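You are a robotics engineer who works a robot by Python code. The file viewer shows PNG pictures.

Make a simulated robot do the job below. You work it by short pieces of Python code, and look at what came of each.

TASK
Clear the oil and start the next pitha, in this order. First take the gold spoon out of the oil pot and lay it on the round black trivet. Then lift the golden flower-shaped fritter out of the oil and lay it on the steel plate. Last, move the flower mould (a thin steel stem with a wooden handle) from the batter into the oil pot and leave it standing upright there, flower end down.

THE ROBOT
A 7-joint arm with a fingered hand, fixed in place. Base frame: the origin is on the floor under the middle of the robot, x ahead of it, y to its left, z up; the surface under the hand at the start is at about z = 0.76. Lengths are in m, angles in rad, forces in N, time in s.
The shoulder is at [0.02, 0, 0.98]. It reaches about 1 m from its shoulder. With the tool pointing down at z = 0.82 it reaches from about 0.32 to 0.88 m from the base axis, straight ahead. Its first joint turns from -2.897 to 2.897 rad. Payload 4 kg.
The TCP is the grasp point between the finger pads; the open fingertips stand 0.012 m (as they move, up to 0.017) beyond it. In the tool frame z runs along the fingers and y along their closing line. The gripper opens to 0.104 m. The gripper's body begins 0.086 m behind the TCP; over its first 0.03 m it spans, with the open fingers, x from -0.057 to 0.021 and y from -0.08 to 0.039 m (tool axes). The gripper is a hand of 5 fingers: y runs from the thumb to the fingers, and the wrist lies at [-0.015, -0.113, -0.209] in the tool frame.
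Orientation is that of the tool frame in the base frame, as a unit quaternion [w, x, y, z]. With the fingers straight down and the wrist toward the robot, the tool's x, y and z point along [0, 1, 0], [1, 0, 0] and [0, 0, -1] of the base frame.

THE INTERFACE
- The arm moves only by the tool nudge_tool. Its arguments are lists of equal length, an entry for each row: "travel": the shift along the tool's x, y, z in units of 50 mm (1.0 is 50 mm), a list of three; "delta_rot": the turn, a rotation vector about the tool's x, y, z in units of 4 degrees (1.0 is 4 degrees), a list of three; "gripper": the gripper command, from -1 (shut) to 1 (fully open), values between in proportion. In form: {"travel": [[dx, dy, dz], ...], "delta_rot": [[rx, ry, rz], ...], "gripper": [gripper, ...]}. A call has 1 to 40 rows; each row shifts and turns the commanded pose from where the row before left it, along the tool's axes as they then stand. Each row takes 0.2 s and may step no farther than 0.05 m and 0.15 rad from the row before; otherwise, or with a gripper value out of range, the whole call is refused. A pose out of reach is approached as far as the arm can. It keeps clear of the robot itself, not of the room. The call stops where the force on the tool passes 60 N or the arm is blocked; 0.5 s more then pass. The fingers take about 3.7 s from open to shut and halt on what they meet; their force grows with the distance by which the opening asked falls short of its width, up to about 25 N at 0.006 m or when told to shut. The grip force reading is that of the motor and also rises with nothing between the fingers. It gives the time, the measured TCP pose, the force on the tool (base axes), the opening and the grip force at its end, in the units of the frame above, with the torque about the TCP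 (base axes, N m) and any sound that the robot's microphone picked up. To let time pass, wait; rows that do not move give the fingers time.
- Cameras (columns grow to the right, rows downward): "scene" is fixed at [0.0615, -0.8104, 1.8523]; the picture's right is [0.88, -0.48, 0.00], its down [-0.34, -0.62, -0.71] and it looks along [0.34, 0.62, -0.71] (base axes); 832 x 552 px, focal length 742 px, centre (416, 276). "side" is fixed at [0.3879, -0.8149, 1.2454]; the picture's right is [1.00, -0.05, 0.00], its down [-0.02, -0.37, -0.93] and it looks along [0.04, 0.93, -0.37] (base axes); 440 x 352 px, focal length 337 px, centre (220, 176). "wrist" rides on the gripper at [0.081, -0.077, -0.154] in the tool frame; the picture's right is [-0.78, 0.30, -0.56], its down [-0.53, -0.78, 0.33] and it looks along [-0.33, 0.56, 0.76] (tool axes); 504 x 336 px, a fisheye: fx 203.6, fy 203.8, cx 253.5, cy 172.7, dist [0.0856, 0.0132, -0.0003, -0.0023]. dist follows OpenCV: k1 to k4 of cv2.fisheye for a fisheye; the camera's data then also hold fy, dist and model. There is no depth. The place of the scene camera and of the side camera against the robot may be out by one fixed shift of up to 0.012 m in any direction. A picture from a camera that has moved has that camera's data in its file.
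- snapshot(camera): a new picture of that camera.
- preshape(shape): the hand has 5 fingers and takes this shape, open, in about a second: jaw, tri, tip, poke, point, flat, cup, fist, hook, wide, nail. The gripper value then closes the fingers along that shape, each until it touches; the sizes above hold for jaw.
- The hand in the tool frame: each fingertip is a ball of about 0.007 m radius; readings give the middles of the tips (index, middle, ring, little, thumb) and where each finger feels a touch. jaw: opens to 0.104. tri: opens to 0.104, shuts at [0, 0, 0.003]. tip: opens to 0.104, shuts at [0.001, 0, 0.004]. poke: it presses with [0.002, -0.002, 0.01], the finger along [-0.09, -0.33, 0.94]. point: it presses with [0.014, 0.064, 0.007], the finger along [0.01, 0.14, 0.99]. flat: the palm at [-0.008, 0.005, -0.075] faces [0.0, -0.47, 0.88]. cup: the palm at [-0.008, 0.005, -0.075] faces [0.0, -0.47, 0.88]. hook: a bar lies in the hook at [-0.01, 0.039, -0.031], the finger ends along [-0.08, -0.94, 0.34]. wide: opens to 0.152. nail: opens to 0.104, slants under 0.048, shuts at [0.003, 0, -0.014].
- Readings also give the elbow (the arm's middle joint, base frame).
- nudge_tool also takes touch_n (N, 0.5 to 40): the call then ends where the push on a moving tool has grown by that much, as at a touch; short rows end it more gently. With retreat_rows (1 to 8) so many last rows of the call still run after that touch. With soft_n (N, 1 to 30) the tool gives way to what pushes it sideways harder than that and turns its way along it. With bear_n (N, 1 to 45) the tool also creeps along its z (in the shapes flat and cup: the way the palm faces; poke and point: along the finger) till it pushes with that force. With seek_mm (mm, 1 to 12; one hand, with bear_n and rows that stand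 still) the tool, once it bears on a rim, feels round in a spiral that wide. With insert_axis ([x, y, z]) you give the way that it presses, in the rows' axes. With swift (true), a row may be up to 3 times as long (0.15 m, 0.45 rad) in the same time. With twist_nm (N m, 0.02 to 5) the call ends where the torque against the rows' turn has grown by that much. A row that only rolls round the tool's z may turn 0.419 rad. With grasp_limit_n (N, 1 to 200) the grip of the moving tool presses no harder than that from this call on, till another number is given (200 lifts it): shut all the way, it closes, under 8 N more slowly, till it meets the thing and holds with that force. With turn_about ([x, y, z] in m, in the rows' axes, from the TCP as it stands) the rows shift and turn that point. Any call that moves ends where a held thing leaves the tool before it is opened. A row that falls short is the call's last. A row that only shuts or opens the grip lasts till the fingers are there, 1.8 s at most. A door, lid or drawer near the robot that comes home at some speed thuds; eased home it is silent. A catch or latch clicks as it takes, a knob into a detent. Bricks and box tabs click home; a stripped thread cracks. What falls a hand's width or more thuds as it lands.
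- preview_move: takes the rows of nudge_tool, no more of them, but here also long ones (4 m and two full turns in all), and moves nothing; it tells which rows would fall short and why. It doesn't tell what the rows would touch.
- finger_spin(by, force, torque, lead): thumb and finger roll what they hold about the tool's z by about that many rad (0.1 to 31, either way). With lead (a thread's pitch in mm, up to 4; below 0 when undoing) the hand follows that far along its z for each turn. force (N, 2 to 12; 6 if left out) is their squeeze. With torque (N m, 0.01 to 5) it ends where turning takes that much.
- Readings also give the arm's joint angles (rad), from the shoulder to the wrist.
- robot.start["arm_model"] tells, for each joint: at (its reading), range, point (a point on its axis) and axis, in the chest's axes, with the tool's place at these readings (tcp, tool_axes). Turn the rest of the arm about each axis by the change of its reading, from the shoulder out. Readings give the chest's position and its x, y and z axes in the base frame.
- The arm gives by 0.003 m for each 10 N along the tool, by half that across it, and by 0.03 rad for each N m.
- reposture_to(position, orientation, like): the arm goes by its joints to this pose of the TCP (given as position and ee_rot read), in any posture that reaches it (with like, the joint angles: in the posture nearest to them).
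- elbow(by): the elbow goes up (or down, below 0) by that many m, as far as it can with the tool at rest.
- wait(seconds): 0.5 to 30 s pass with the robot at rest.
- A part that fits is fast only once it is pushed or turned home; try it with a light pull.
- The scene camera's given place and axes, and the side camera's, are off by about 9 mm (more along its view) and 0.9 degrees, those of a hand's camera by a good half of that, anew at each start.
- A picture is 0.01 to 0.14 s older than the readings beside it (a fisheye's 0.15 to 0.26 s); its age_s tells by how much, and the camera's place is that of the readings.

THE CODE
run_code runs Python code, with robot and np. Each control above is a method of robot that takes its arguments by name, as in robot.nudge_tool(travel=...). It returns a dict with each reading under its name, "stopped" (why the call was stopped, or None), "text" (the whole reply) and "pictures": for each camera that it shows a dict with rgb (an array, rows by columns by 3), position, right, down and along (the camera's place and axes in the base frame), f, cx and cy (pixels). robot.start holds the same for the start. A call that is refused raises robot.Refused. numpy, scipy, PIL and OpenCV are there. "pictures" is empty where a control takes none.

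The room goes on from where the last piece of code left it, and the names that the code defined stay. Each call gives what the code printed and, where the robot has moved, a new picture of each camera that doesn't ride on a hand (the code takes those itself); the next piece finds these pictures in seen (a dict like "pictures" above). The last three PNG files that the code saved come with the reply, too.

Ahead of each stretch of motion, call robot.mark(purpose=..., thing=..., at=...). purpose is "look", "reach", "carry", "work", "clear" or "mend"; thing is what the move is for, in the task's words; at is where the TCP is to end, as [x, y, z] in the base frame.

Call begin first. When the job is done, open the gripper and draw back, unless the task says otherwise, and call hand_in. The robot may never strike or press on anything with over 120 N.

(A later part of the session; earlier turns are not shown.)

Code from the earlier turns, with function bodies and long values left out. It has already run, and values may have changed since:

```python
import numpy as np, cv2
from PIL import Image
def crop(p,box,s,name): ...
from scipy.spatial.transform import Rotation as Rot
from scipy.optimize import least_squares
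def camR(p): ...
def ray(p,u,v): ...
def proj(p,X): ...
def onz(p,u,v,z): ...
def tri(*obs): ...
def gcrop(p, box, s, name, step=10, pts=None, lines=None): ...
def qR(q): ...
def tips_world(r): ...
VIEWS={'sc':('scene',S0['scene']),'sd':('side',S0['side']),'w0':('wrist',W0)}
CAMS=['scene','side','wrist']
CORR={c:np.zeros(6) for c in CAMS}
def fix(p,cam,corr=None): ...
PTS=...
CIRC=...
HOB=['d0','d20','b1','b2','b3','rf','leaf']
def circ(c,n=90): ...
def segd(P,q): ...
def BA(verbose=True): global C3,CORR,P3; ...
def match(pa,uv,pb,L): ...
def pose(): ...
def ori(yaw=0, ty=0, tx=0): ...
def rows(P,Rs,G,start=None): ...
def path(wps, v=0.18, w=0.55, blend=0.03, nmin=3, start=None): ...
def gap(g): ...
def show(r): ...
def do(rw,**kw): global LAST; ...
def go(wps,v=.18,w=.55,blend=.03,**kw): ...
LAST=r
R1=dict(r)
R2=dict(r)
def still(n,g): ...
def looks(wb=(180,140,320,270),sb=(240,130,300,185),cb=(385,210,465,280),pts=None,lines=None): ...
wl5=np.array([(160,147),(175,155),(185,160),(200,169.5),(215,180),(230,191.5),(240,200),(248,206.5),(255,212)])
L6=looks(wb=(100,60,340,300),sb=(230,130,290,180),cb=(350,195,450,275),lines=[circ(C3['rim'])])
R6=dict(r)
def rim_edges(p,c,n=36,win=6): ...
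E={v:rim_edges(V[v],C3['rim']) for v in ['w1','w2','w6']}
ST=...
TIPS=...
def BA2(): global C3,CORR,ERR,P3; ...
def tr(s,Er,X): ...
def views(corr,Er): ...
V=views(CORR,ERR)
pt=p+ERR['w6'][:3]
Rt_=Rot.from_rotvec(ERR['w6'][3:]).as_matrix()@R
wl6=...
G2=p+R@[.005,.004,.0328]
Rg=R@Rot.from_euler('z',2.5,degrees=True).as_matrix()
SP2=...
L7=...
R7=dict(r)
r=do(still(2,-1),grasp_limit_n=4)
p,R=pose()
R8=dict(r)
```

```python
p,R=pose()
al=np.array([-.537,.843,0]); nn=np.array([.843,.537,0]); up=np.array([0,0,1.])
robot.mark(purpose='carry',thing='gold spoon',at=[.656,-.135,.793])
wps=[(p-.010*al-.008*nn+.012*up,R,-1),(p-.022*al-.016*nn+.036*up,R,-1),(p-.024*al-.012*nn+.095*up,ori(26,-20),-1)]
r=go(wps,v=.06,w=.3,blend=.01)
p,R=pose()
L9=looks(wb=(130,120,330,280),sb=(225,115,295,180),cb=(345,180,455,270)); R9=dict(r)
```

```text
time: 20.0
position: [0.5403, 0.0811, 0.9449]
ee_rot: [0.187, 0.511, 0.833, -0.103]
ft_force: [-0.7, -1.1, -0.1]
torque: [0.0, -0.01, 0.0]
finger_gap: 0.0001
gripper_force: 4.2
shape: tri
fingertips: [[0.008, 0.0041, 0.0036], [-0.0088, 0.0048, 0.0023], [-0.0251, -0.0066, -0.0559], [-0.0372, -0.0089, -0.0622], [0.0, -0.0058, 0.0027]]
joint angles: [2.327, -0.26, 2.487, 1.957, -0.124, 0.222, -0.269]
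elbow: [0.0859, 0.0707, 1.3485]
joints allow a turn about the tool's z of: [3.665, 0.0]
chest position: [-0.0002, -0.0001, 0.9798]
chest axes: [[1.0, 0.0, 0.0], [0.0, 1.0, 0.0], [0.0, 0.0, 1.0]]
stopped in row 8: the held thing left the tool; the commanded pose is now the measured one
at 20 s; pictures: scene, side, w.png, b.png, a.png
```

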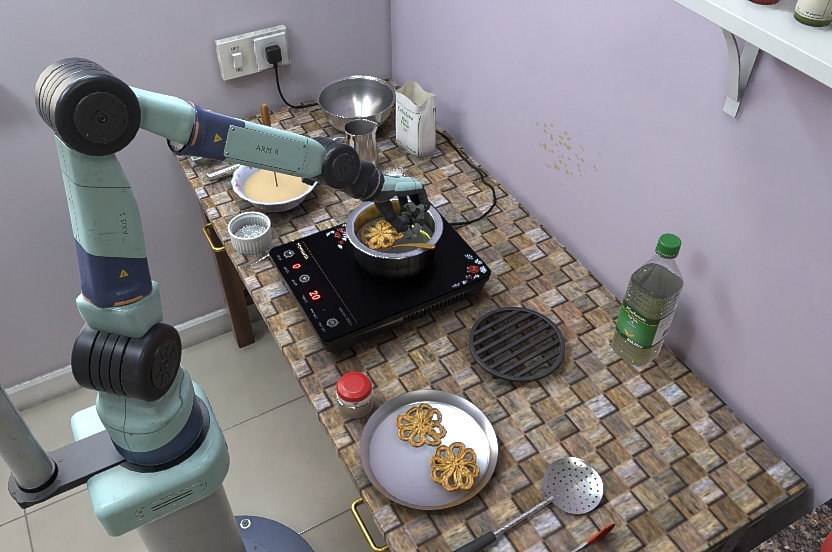

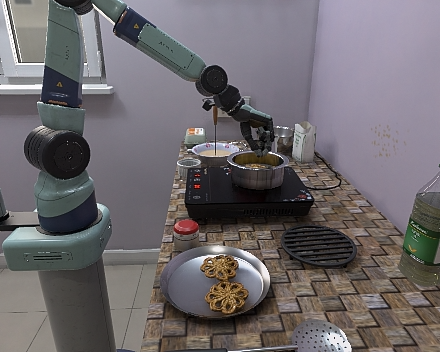

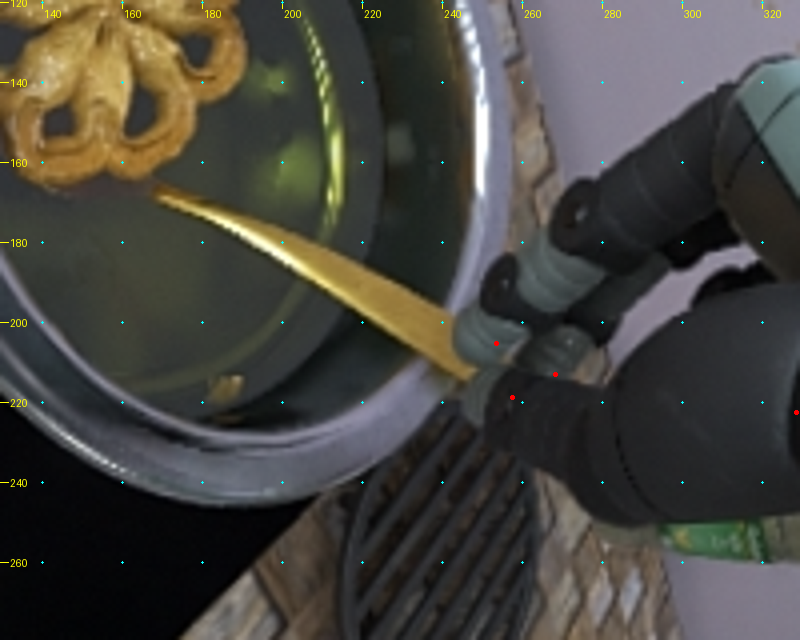

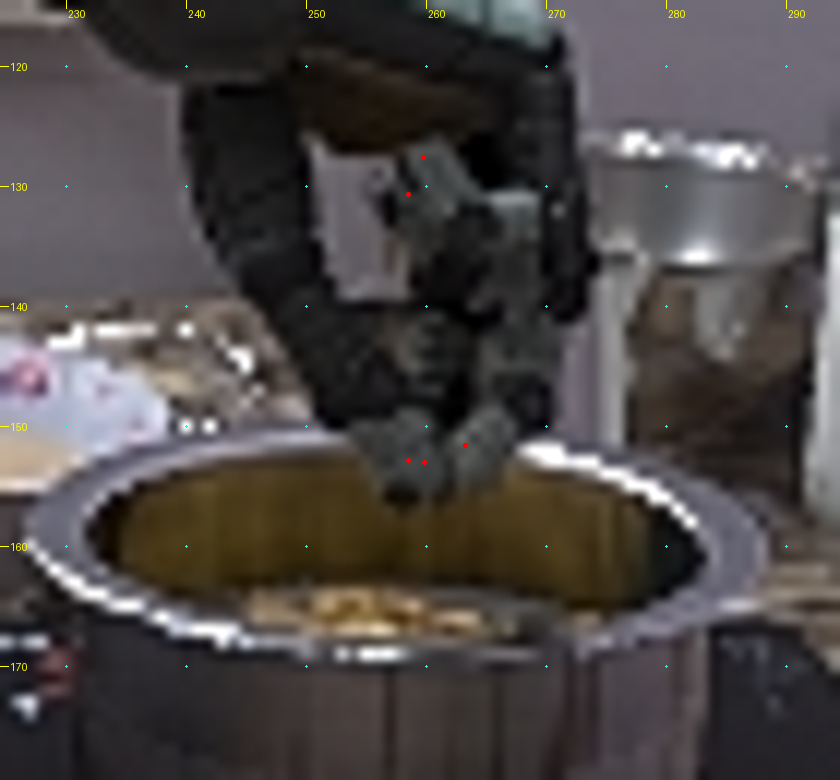

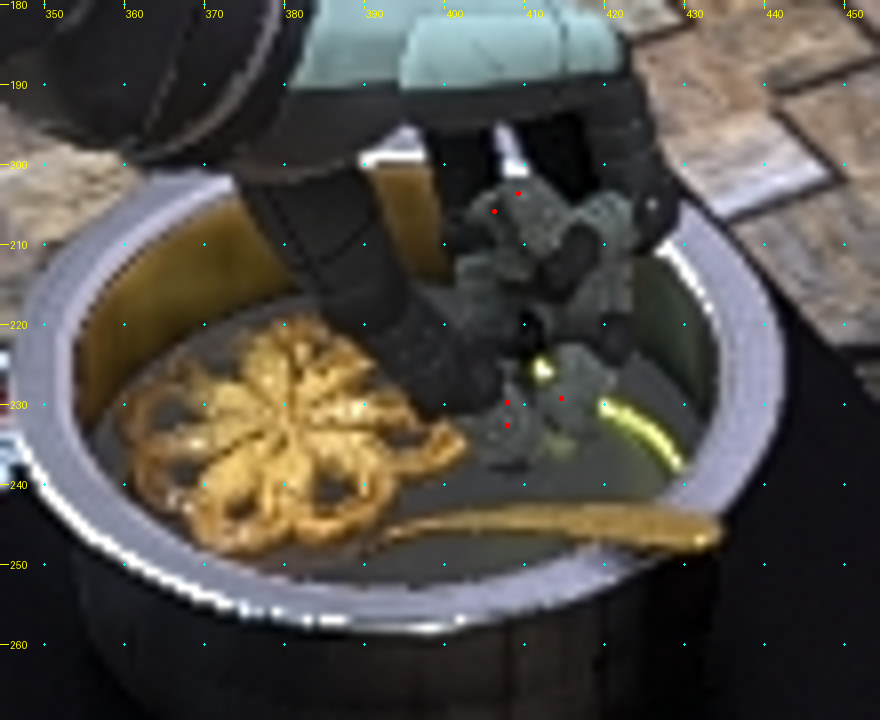

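```python
S9=dict(seen)
ims=[np.array(Image.fromarray(x['rgb']).crop((345,205,450,265)).resize((1050,600),Image.BICUBIC)) for x in (L6['scene'],L9['scene'])]
Image.fromarray(np.vstack(ims)).save('a.png')
V9={c:fix(L9[c],c) for c in L9}
gcrop(V9['wrist'],(60,30,290,260),5,'w.png',lines=[circ(C3['rim']),circ(C3['rimin'])],pts=np.r_[SP2,[P3['leaf'],P3['sl'],P3['dt']]])
print(onz(V['w6'],188.5,143.5,.859))
```

```text
[0.5318 0.1867 0.859 ]
at 20 s; pictures: a.png, w.png
```

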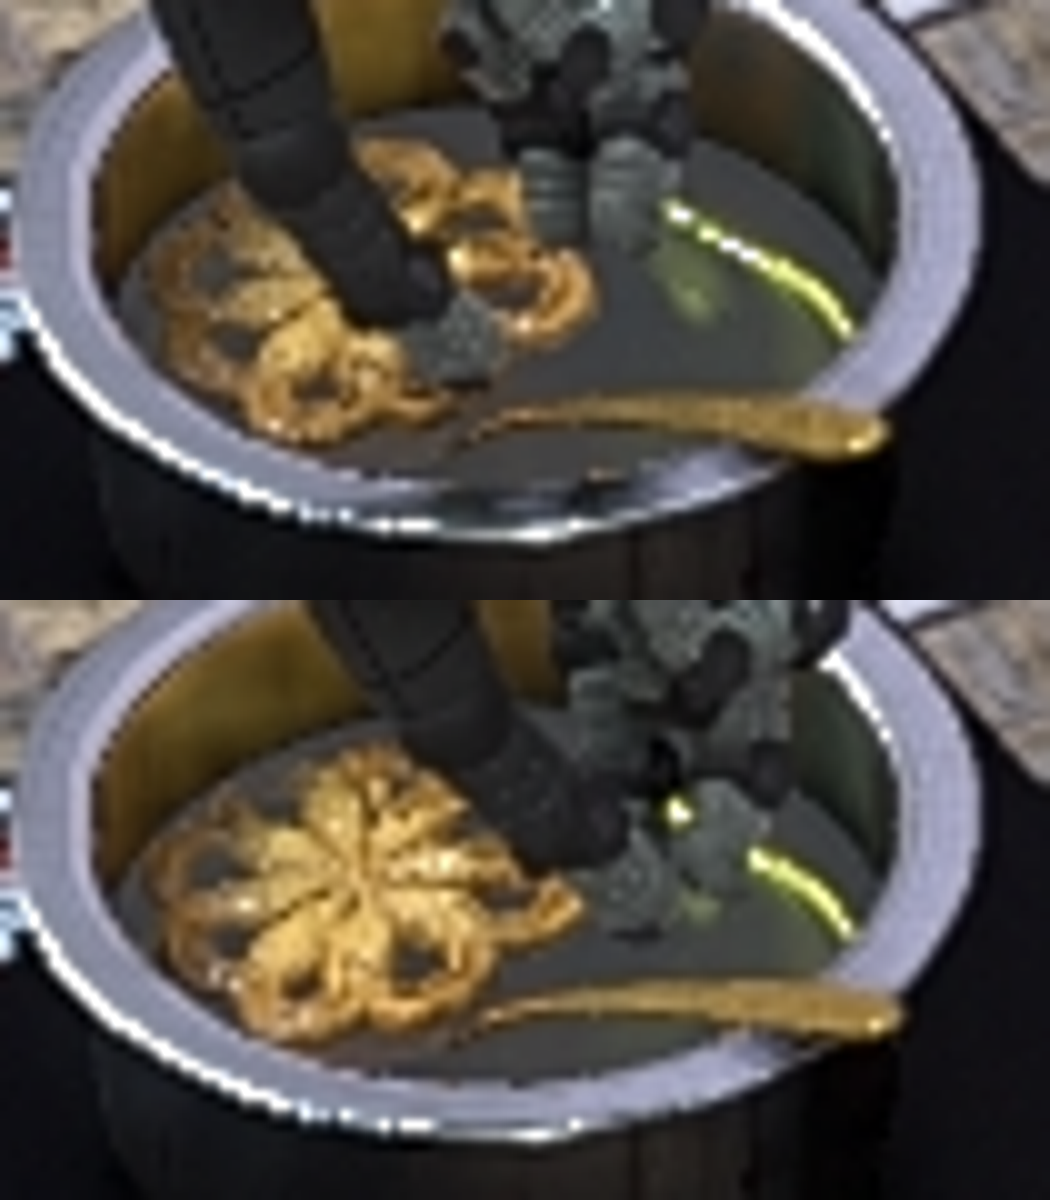

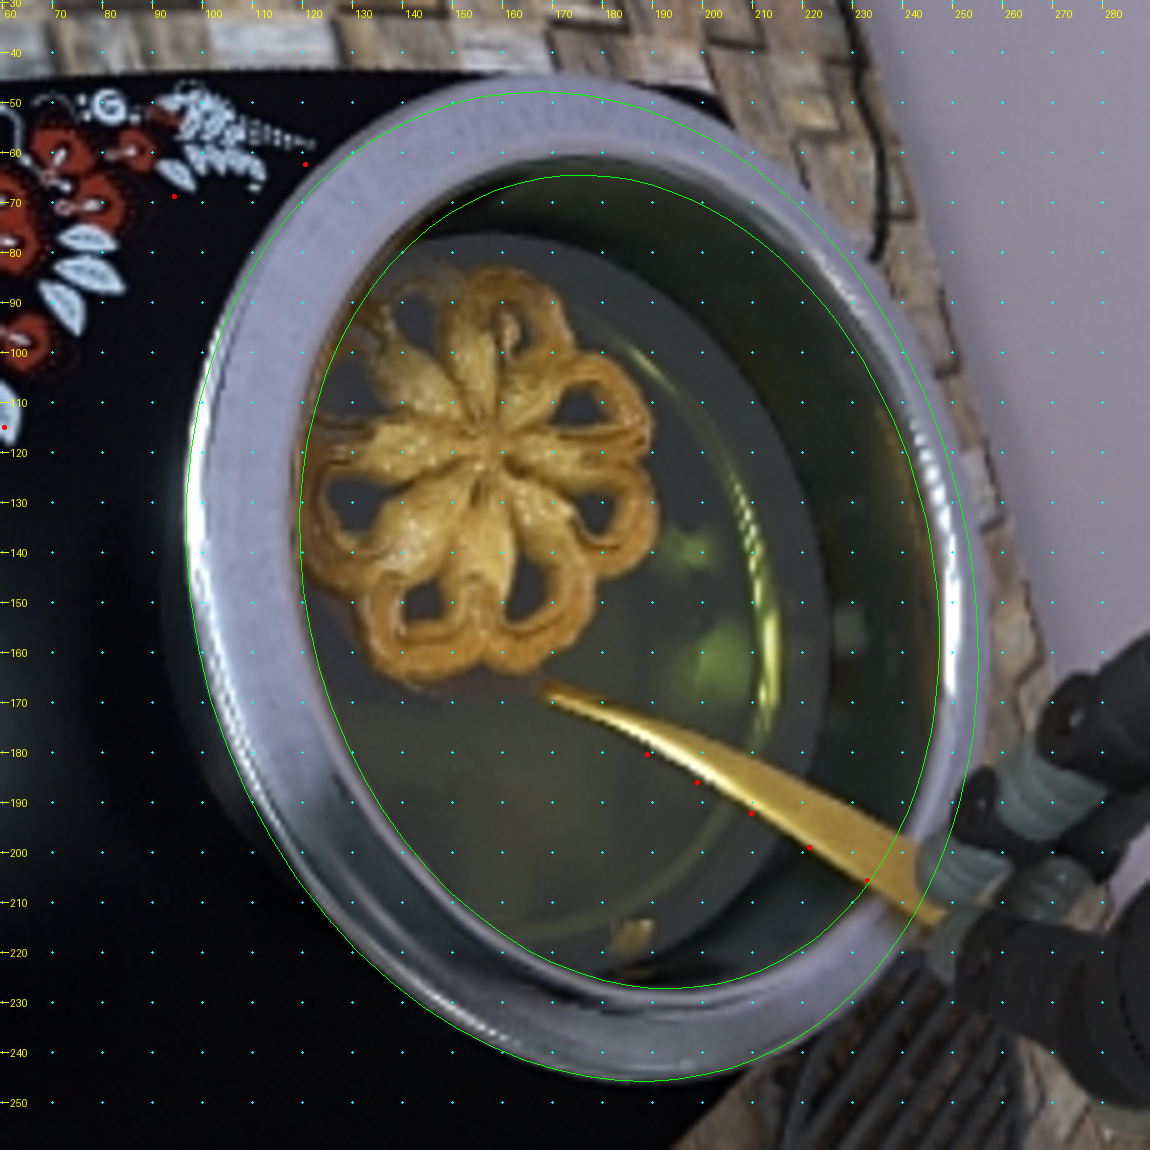

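```python
s=robot.snapshot(camera='wrist'); print(s['text']); W9=s['pictures']['wrist']; print(W9['position'],L9['wrist']['position'])
C9=robot.snapshot(camera='scene')['pictures']['scene']
gcrop(fix(W9,'wrist'),(50,30,290,260),5,'w.png',lines=[circ(C3['rim']),circ(C3['rimin'])],pts=np.r_[SP2,[P3['leaf'],P3['sl'],P3['dt'],P3['rfl']]])
gcrop(fix(C9,'scene'),(355,212,440,262),14,'a.png',pts=tips_world(LAST))
p8,Q8=np.array(R8['position']),qR(R8['ee_rot'])
P,Rs,G=path(wps,v=.06,w=.3,blend=.01,start=(p8,Q8))
def rimd(X):
    X=np.atleast_2d(X); r=np.linalg.norm(X[:,:2]-C3['rim'][:2],axis=1); z=X[:,2]
    dr=np.maximum(np.maximum(.0775-r,r-.094),0); dz=np.maximum(z-.899,0)
    d=np.hypot(dr,dz); return np.where(d>0,d,-np.minimum(r-.0775,.899-z))
for a,b in zip(P,Rs): print(a,rimd(a+np.array(R8['fingertips'])[[0,1,4]]@b.T)-.007)
```

```text
taken
[0.407  0.1697 1.0462] [0.407  0.1697 1.0462]
[0.5406 0.106  0.8904] [0.0326 0.0185 0.0144]
[0.5401 0.1018 0.8944] [0.0284 0.0144 0.0102]
[0.5396 0.096  0.9008] [0.0226 0.0088 0.0045]
[0.5393 0.0894 0.9103] [0.0164 0.0075 0.0025]
[0.5393 0.0839 0.9204] [0.0156 0.0146 0.0111]
[0.5397 0.0812 0.9312] [0.0223 0.025  0.022 ]
[0.5405 0.0811 0.9428] [0.0328 0.0362 0.0336]
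[0.5414 0.0812 0.9544] [0.0439 0.0476 0.0452]
[0.5423 0.0813 0.966 ] [0.0552 0.0589 0.0568]
[0.5429 0.0814 0.9747] [0.0638 0.0674 0.0655]
[0.5434 0.0814 0.9805] [0.0696 0.073  0.0713]
[0.5436 0.0814 0.9834] [0.0724 0.0759 0.0742]
at 20 s; pictures: w.png, a.png
```

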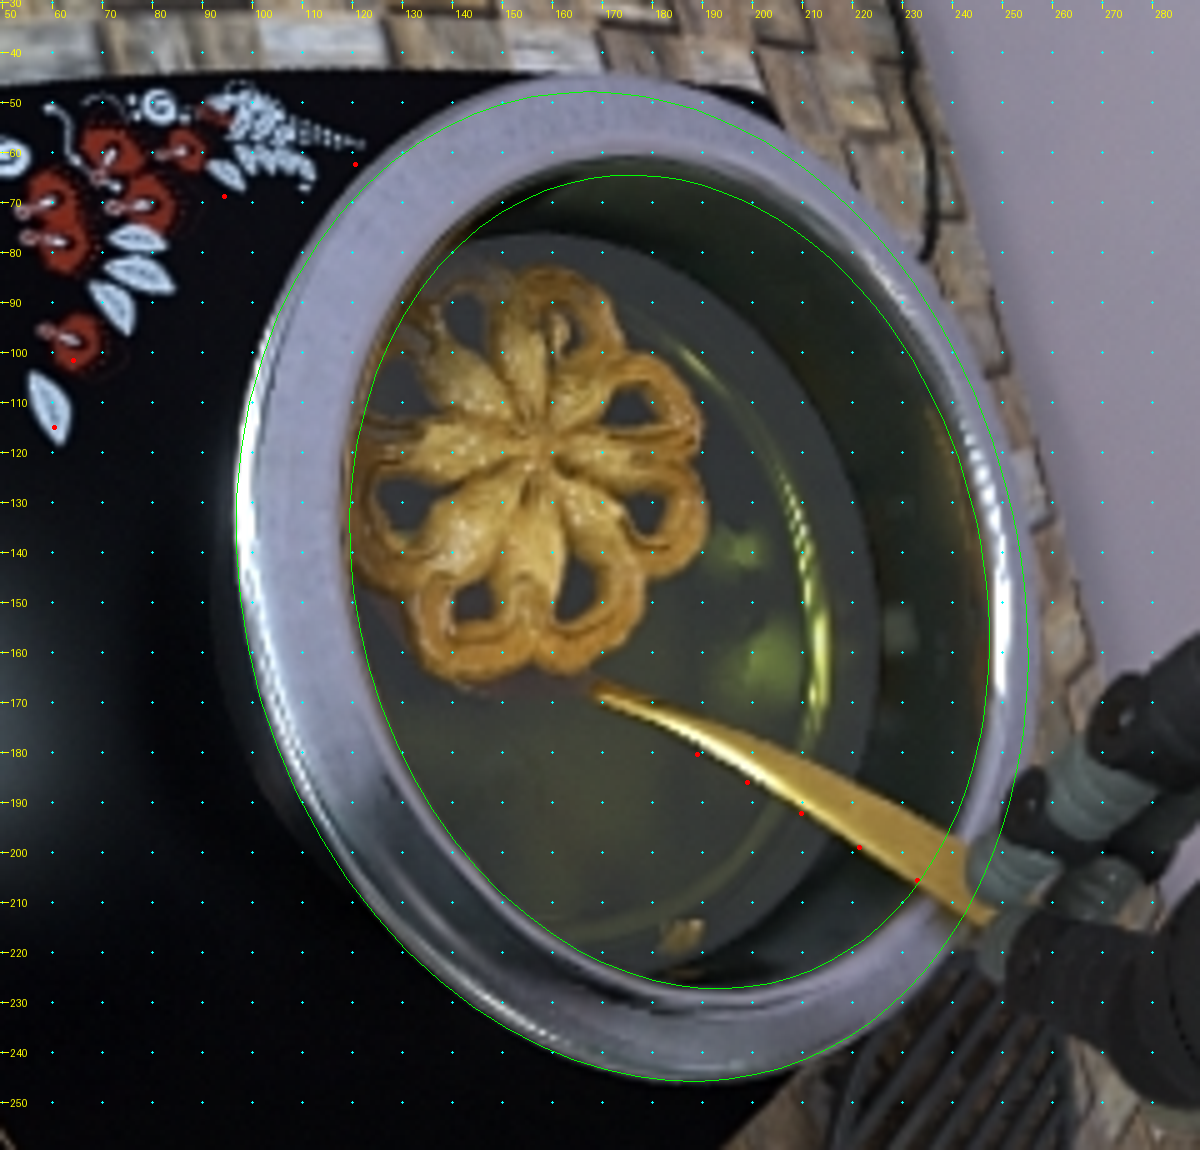

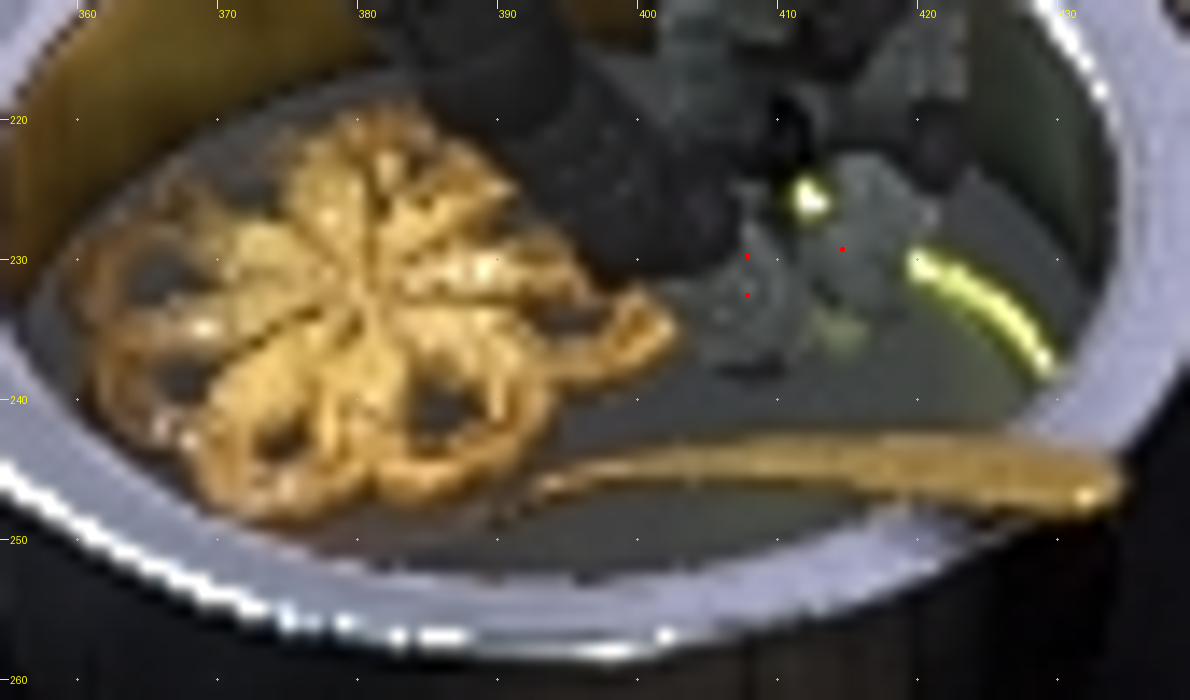

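```python
def fitview(W,st,pts,rimpts,extra=(),prior=(.003,.01)):
    q0=fix(W,'wrist'); c=np.array(st['position'])
    def mk(e):
        Q=Rot.from_rotvec(e[3:]).as_matrix(); q=dict(q0); q['position']=c+e[:3]+Q@(q0['position']-c)
        for k in ('right','down','along'): q[k]=Q@q0[k]
        return q
    def res(e):
        q=mk(e); r=list(e[:3]/prior[0])+list(e[3:]/prior[1])
        for n,uv in pts.items(): r+=list((proj(q,P3[n])[0]-uv)/.7)
        for n,l in rimpts.items():
            Q=proj(q,circ(C3[n],180)); r+=[segd(Q,np.array(x)) for x in l]
        for cam,i,uv in extra: r+=list((proj(V[cam],c+e[:3]+Rot.from_rotvec(e[3:]).apply(tips_world(st)[i]-c))[0]-uv)/.8)
        return r
    s=least_squares(res,np.zeros(6),loss='soft_l1',x_scale=.01); print('err',s.x,'rms',np.sqrt((s.fun**2).mean()))
    return mk(s.x),s.x
q9,e9=fitview(W9,R9,{'leaf':(59.7,110.7),'rfl':(63.2,97.5),'sl':(94.8,64.6),'dt':(121.6,58.4)},{'rim':rim_edges(fix(W9,'wrist'),C3['rim'],win=8)+[(257.5,160),(170,44)],'triv':[(215,250)]})
wl9=np.array([(160,164),(170,168),(180,172),(190,176.3),(200,181.5),(210,186.8),(220,192.3),(230,198.3),(240,204.3),(250,210.5)])
SP3=[]
for uv in [(392,246.8),(396,245),(401,244.3),(406,244.1),(411,244.2),(416,244.5),(421,244.8),(426,245.2)]:
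    X,e,q=match(V['sc'],uv,q9,wl9); SP3.append(X); print(uv,X,q)
SP3=np.array(SP3); print(onz(V['sc'],434.3,245.8,.912), tri((V['sc'],380.7,232.7),(q9,157,118.5)))
print(W9['age_s'],C9['age_s'])
```

```text
err [ 0.0012 -0.0009 -0.0028 -0.0113 -0.0011  0.0045] rms 0.6578335788965941
(392, 246.8) [0.5301 0.1334 0.8639] [175.7895 170.3158]
(396, 245) [0.5347 0.125  0.8735] [187.8947 175.3947]
(401, 244.3) [0.5406 0.1155 0.8804] [199.4737 181.2263]
(406, 244.1) [0.5463 0.1056 0.8864] [210.5263 187.0895]
(411, 244.2) [0.5522 0.0964 0.891 ] [220.  192.3]
(416, 244.5) [0.5577 0.0869 0.8954] [228.9474 197.6684]
(421, 244.8) [0.5631 0.0771 0.9002] [237.8947 203.0368]
(426, 245.2) [0.5685 0.0676 0.9044] [245.7895 207.8895]
[0.577  0.0517 0.912 ] (array([0.5338, 0.1882, 0.8573]), [0.001, 0.001])
0.232 0.03
at 20 s; pictures: none, as the robot has not moved
```

```python
Rg=ori(31,-29); G3=np.array([.5419,.1144,.8853])
robot.mark(purpose='mend',thing='gold spoon',at=G3.tolist())
r=go([(G3-.03*Rg[:,2],Rg,gap(.023)),(G3,Rg,gap(.023))],v=.07,blend=.015)
p,R=pose(); R10=dict(r)
print((SP3+[.0007,0,.0011]-p)@R)
L10=looks(wb=(190,160,300,260),sb=(240,145,285,180),cb=(375,220,440,265),lines=[np.array([p+R@[x,0,.004] for x in (-.02,0,.02)])])
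```

```text
time: 22.4
position: [0.5418, 0.1133, 0.8841]
ee_rot: [0.22, 0.478, 0.841, -0.125]
ft_force: [-0.3, -0.5, 0.5]
torque: [0.0, 0.0, 0.01]
finger_gap: 0.0245
gripper_force: 0.2
shape: tri
fingertips: [[0.0091, 0.0185, 0.0039], [-0.0093, 0.0191, 0.0024], [-0.0251, -0.0066, -0.0559], [-0.036, -0.0086, -0.0621], [-0.0005, -0.0192, 0.0033]]
joint angles: [2.178, -0.438, 2.395, 1.995, -0.061, 0.061, -0.271]
elbow: [0.1119, 0.1311, 1.324]
joints allow a turn about the tool's z of: [3.665, 0.0]
chest position: [-0.0002, -0.0001, 0.9798]
chest axes: [[1.0, 0.0, 0.0], [0.0, 1.0, 0.0], [0.0, 0.0, 1.0]]
[[ 0.0293  0.0008  0.0054]
 [ 0.0163  0.0005  0.0018]
 [ 0.0031  0.0007  0.0012]
 [-0.0098  0.0005  0.0016]
 [-0.0215  0.0009  0.0029]
 [-0.0333  0.0008  0.0045]
 [-0.0454  0.0004  0.0057]
 [-0.0569  0.0002  0.0074]]
at 22 s; pictures: scene, side, w.png, b.png, a.png
```

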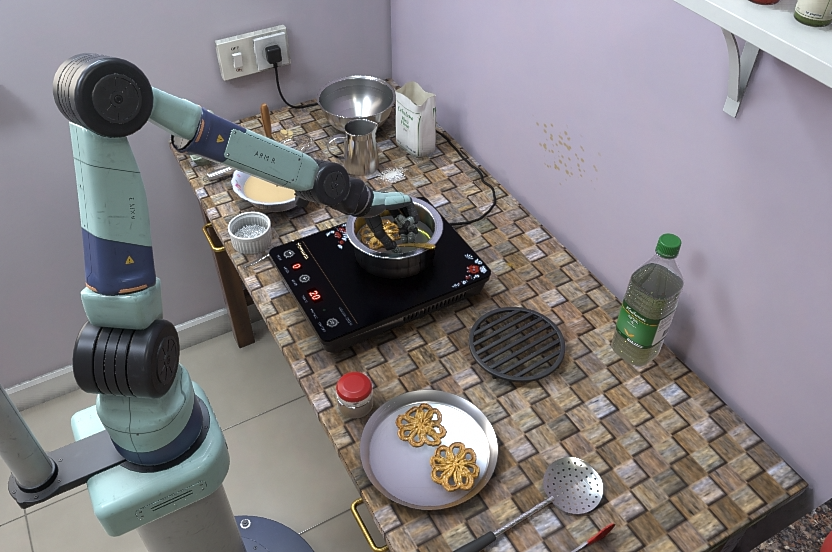

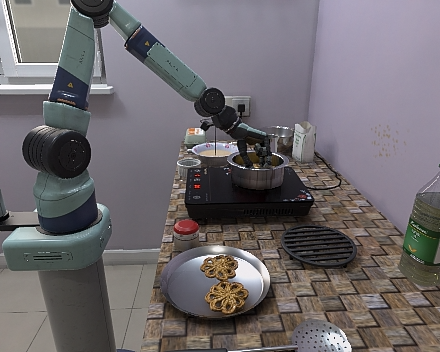

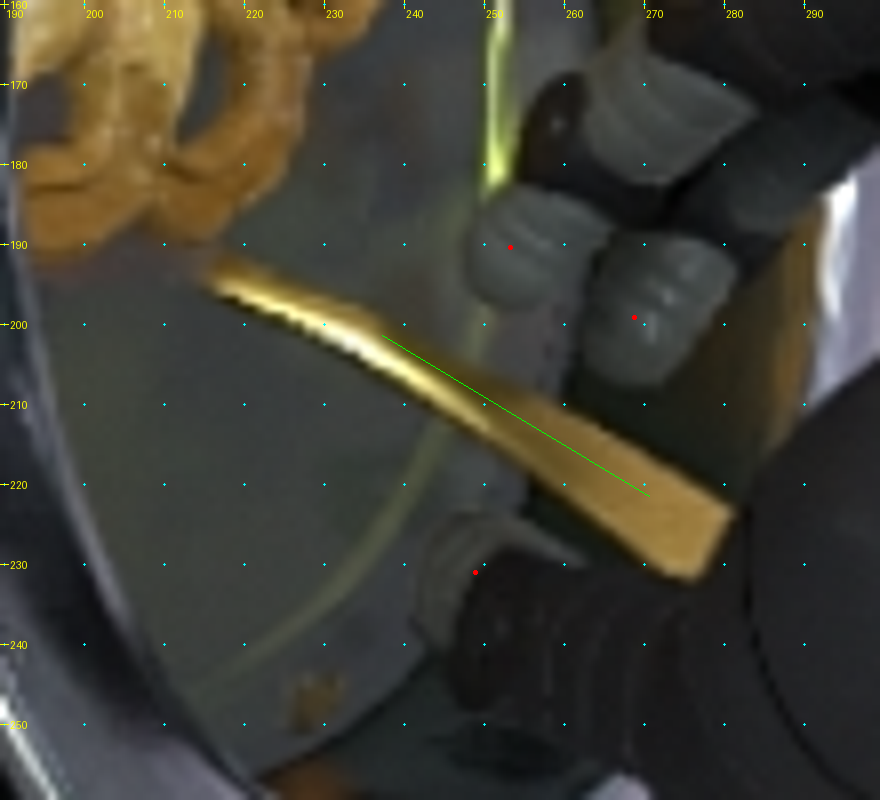

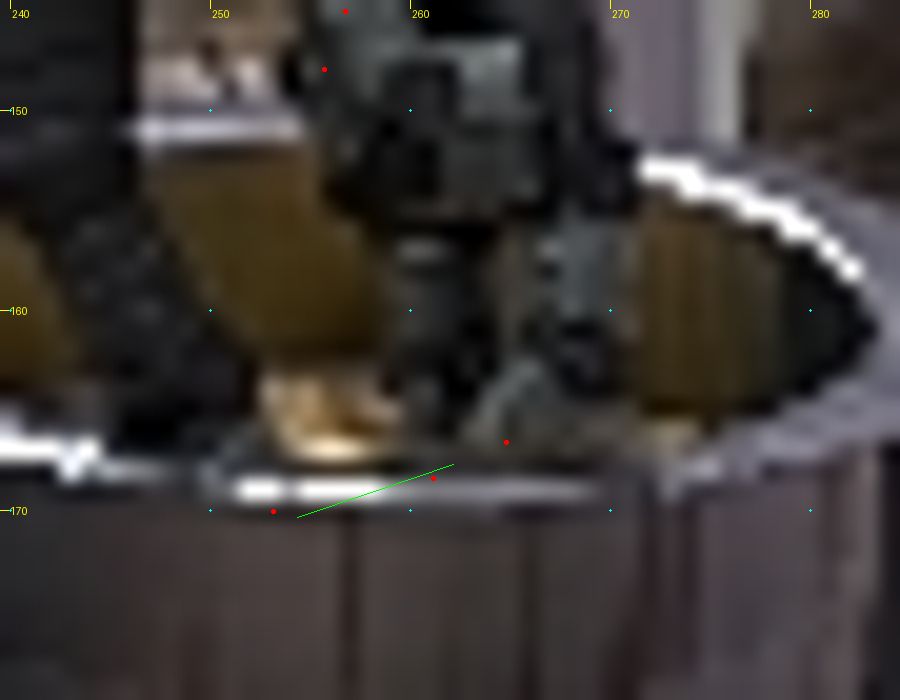

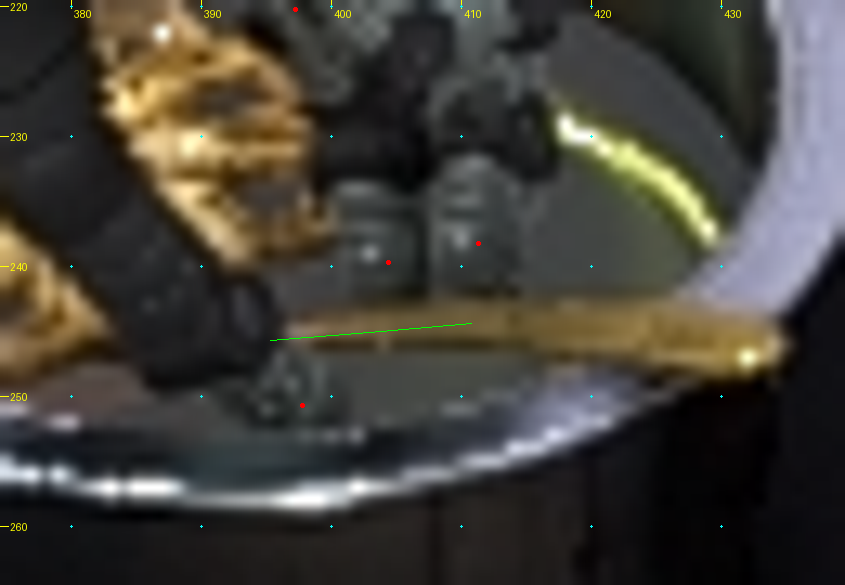

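```python
def blob(W,uv,rad=9):
    # centre of the pale decal nearest to uv
    g=W['rgb'].astype(float); m=(g.min(2)>70).astype(np.uint8)
    n,lab,stt,cen=cv2.connectedComponentsWithStats(m,connectivity=4)
    d=np.linalg.norm(cen-uv,axis=1); d[stt[:,4]<4]=99; i=d.argmin()
    return tuple(cen[i]) if d[i]<rad else None
def autofit(W,st,extra=()):
    q=fix(W,'wrist'); pts={}
    for n in ('leaf','sl','rfl'):
        b=blob(W,proj(q,P3[n])[0],6)
        if b is not None: pts[n]=b
    e=rim_edges(q,C3['rim'],n=48,win=8); print(pts,len(e))
    return fitview(W,st,pts,{'rim':e},extra,prior=(.002,.007))
def spoonline(W,us,v0,slope,win=9):
    g=W['rgb'].astype(float); y=(g[...,0]+g[...,1])/2-g[...,2]; y=y/(g.sum(2)/3+30); out=[]
    for u in us:
        c=int(v0+slope*(u-us[0])); col=y[c-win:c+win+1,u]; lum=g[c-win:c+win+1,u].mean(1)
        m=np.clip((col-.22)/.12,0,1); m=np.maximum(m,lum>170); out.append((u,(m*np.arange(c-win,c+win+1)).sum()/m.sum()))
    return np.array(out)
for W,st,SPx,scl in ((L7['wrist'],R7,SP2,[(400,245.7),(405,245.5),(410,245.7)]),(L10['wrist'],R10,SP3,[(398,244.6),(401,244.3),(406,244.1),(411,244.2)])):
    q,e=autofit(W,st); pt=np.array(st['position'])+e[:3]; Rr=Rot.from_rotvec(e[3:]).as_matrix()@qR(st['ee_rot'])
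    L=spoonline(W,np.arange(228,272,6),198,.58,8)
    print('old line',((SPx-pt)@Rr)[1:4].tolist())
    for uv in scl: print(Rr.T@(match(V['sc'],uv,q,L)[0]-pt))
```

```text
{'leaf': (np.float64(79.22900763358778), np.float64(118.7175572519084)), 'sl': (np.float64(122.1842105263158), np.float64(60.8421052631579)), 'rfl': (np.float64(83.5), np.float64(101.0))} 13
err [ 0.0015 -0.0007 -0.0012 -0.0017 -0.0007 -0.0013] rms 1.3056565993588498
old line [[0.008251973351039017, -0.0013551903777732428, 0.002790366958692658], [-0.004814209455117928, -0.0014643589455564225, 0.0022679216506496223], [-0.019370816949747897, -0.0011346559844538182, 0.0030781526082929132]]
[ 0.0109 -0.0013  0.0034]
[-0.0023 -0.0012  0.003 ]
[-0.014  -0.0002  0.0041]
{'leaf': (np.float64(90.25384615384615), np.float64(114.95384615384616)), 'sl': (np.float64(135.9268292682927), np.float64(59.31707317073171)), 'rfl': (np.float64(95.45454545454545), np.float64(97.0909090909091))} 10
err [ 0.0017  0.0009 -0.0011  0.0002  0.0017 -0.0013] rms 0.8233560986988522
old line [[0.01663408589491016, -0.0020865830082046157, 0.0015385192108372954], [0.0035071608812739688, -0.0018725887135673522, 0.0009835001767186493], [-0.009390607311594376, -0.002033645551281241, 0.0013322641915766431]]
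[ 0.0099 -0.0032  0.0003]
[ 0.002  -0.0031  0.0002]
[-0.01   -0.0026  0.001 ]
[-0.0198 -0.0009  0.0037]
at 22 s; pictures: none, as the robot has not moved
```

```python
rw=dict(travel=[[0,-.001/.05,-.0018/.05],[0,0,0],[0,0,0]],delta_rot=[[0,0,0]]*3,gripper=[gap(.019),-1,-1])
r=do(rw,grasp_limit_n=7.5); R11=dict(r)
p,R=pose()
L11=looks(wb=(190,160,300,260),sb=(240,145,285,180),cb=(375,220,440,265),lines=[np.array([p+R@[x,0,.004] for x in (-.02,0,.02)])])
```

```text
time: 24.5
position: [0.5417, 0.1133, 0.8868]
ee_rot: [0.22, 0.478, 0.841, -0.125]
ft_force: [0.2, 0.0, 0.7]
mean force: [-0.03, 0.06, -0.01]
torque: [0.03, 0.0, 0.0]
finger_gap: 0.0045
gripper_force: 7.4
shape: tri
fingertips: [[0.008, 0.0082, 0.0038], [-0.0086, 0.0084, 0.0041], [-0.0244, -0.0077, -0.0635], [-0.0366, -0.007, -0.0674], [0.0, -0.0113, 0.0031]]
touch: [[0.0083, 0.0031, 0.0041], [-0.0099, 0.0036, 0.0032], -, -, [-0.0004, -0.0057, 0.0042]]
joint angles: [2.176, -0.435, 2.393, 1.995, -0.063, 0.065, -0.272]
elbow: [0.1095, 0.1319, 1.3258]
joints allow a turn about the tool's z of: [3.665, 0.0]
chest position: [-0.0002, -0.0001, 0.9798]
chest axes: [[1.0, 0.0, 0.0], [0.0, 1.0, 0.0], [0.0, 0.0, 1.0]]
at 25 s; pictures: scene, side, w.png, b.png, a.png
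```

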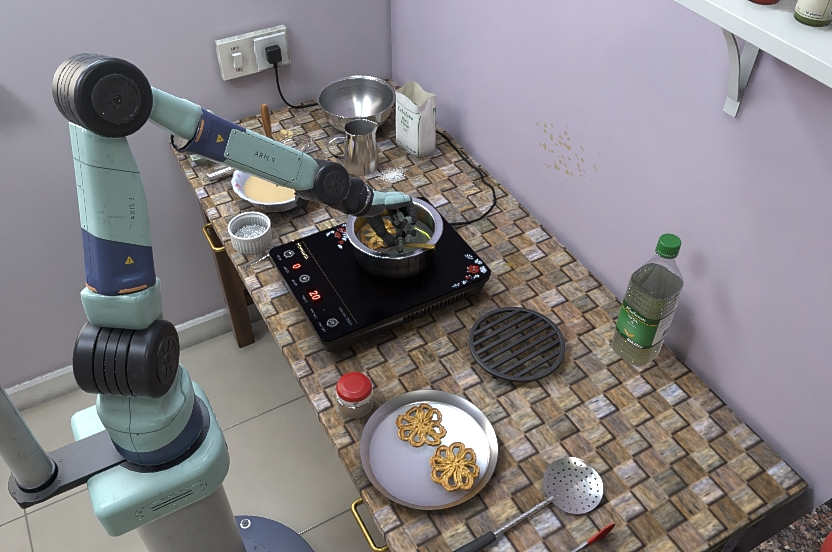

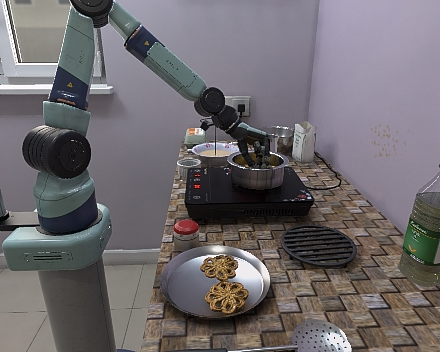

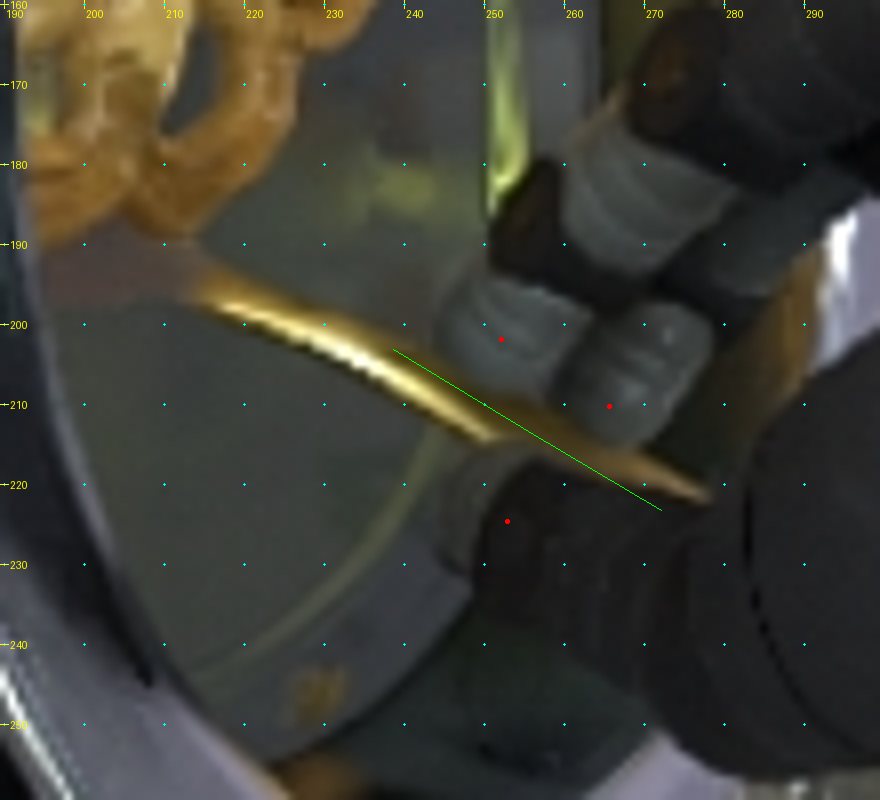

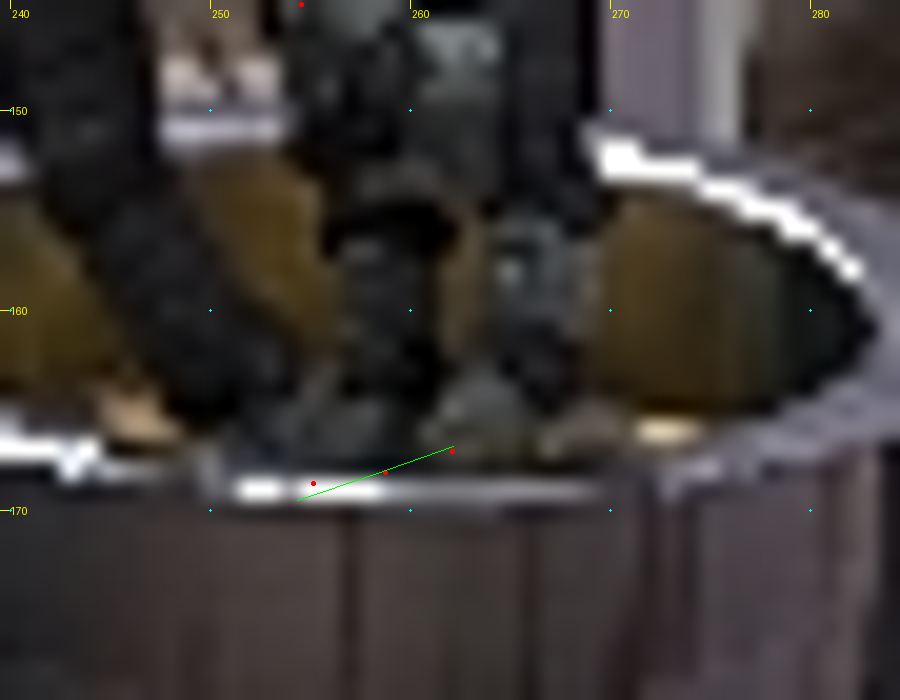

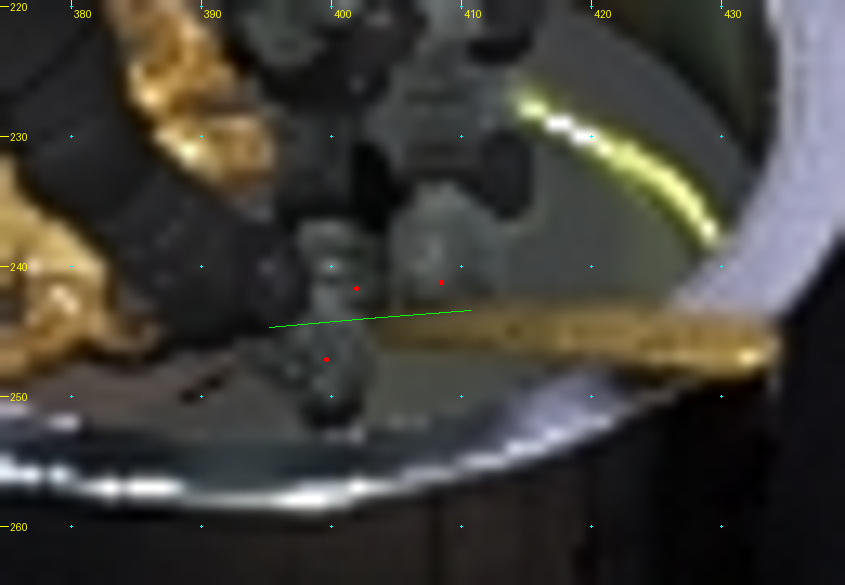

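```python
p,R=pose()
al=np.array([-.515,.857,0]); nn=np.array([.857,.515,0])
robot.mark(purpose='carry',thing='gold spoon',at=[.656,-.13,.793])
wps=[(p+.004*up,R,-1),(p-.007*al-.008*nn+.024*up,ori(31,-43),-1)]
P,Rs,G=path(wps,v=.03,w=.25,blend=.004)
for a,b in zip(P,Rs): print(a,rimd(a+np.array(R11['fingertips'])[[0,1,4]]@b.T)-.007,(a+b@[.07,0,.022])[2])
print(robot.preview_move(**rows(P,Rs,G))['text'])
r=do(rows(P,Rs,G))
p,R=pose()
L12=looks(wb=(150,120,320,270),sb=(230,130,295,180),cb=(350,200,450,265),lines=[np.array([p+R@[x,0,.004] for x in (-.02,0,.02)])])
```

```text
[0.5417 0.1133 0.8882] [0.0393 0.0261 0.0219] 0.8347035771290604
[0.5416 0.1129 0.8905] [0.0389 0.0257 0.0215] 0.8366087198668057
[0.5412 0.1118 0.8937] [0.0376 0.0248 0.0203] 0.8385373943191345
[0.5406 0.1099 0.8975] [0.0354 0.023  0.0182] 0.8401991871748302
[0.54   0.108  0.9013] [0.0332 0.0216 0.0161] 0.8419788508142011
[0.5394 0.1061 0.9051] [0.031  0.0208 0.0143] 0.8438805389271884
[0.5389 0.1046 0.908 ] [0.0293 0.0207 0.0135] 0.8453892409192656
[0.5386 0.1037 0.9099] [0.0283 0.0209 0.0133] 0.8464351668429213
[0.5384 0.1032 0.9108] [0.0278 0.0211 0.0132] 0.8469703333600034
every row is in reach
fingertips at the last pose, as now bent (base frame): [[0.544, 0.111, 0.901], [0.551, 0.101, 0.913], [0.52, 0.122, 0.973], [0.522, 0.118, 0.984], [0.53, 0.097, 0.907]]
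time: 26.7
position: [0.5386, 0.1058, 0.9104]
ee_rot: [0.316, 0.459, 0.81, -0.181]
ft_force: [0.2, -0.5, 0.2]
torque: [-0.01, -0.02, 0.01]
finger_gap: 0.0045
gripper_force: 7.3
shape: tri
fingertips: [[0.008, 0.0082, 0.0038], [-0.0086, 0.0084, 0.0041], [-0.0249, -0.0045, -0.0662], [-0.0368, -0.0061, -0.0704], [0.0, -0.0113, 0.0031]]
touch: [[0.0075, 0.003, 0.0047], [-0.0099, 0.0044, 0.0043], -, -, [-0.0011, -0.0042, 0.0047]]
joint angles: [1.789, -0.609, 1.984, 2.033, -0.077, 0.028, -0.213]
elbow: [0.0668, 0.2116, 1.2922]
joints allow a turn about the tool's z of: [3.665, -0.349]
chest position: [-0.0002, -0.0001, 0.9798]
chest axes: [[1.0, 0.0, 0.0], [0.0, 1.0, 0.0], [0.0, 0.0, 1.0]]
at 27 s; pictures: scene, side, w.png, b.png, a.png
```

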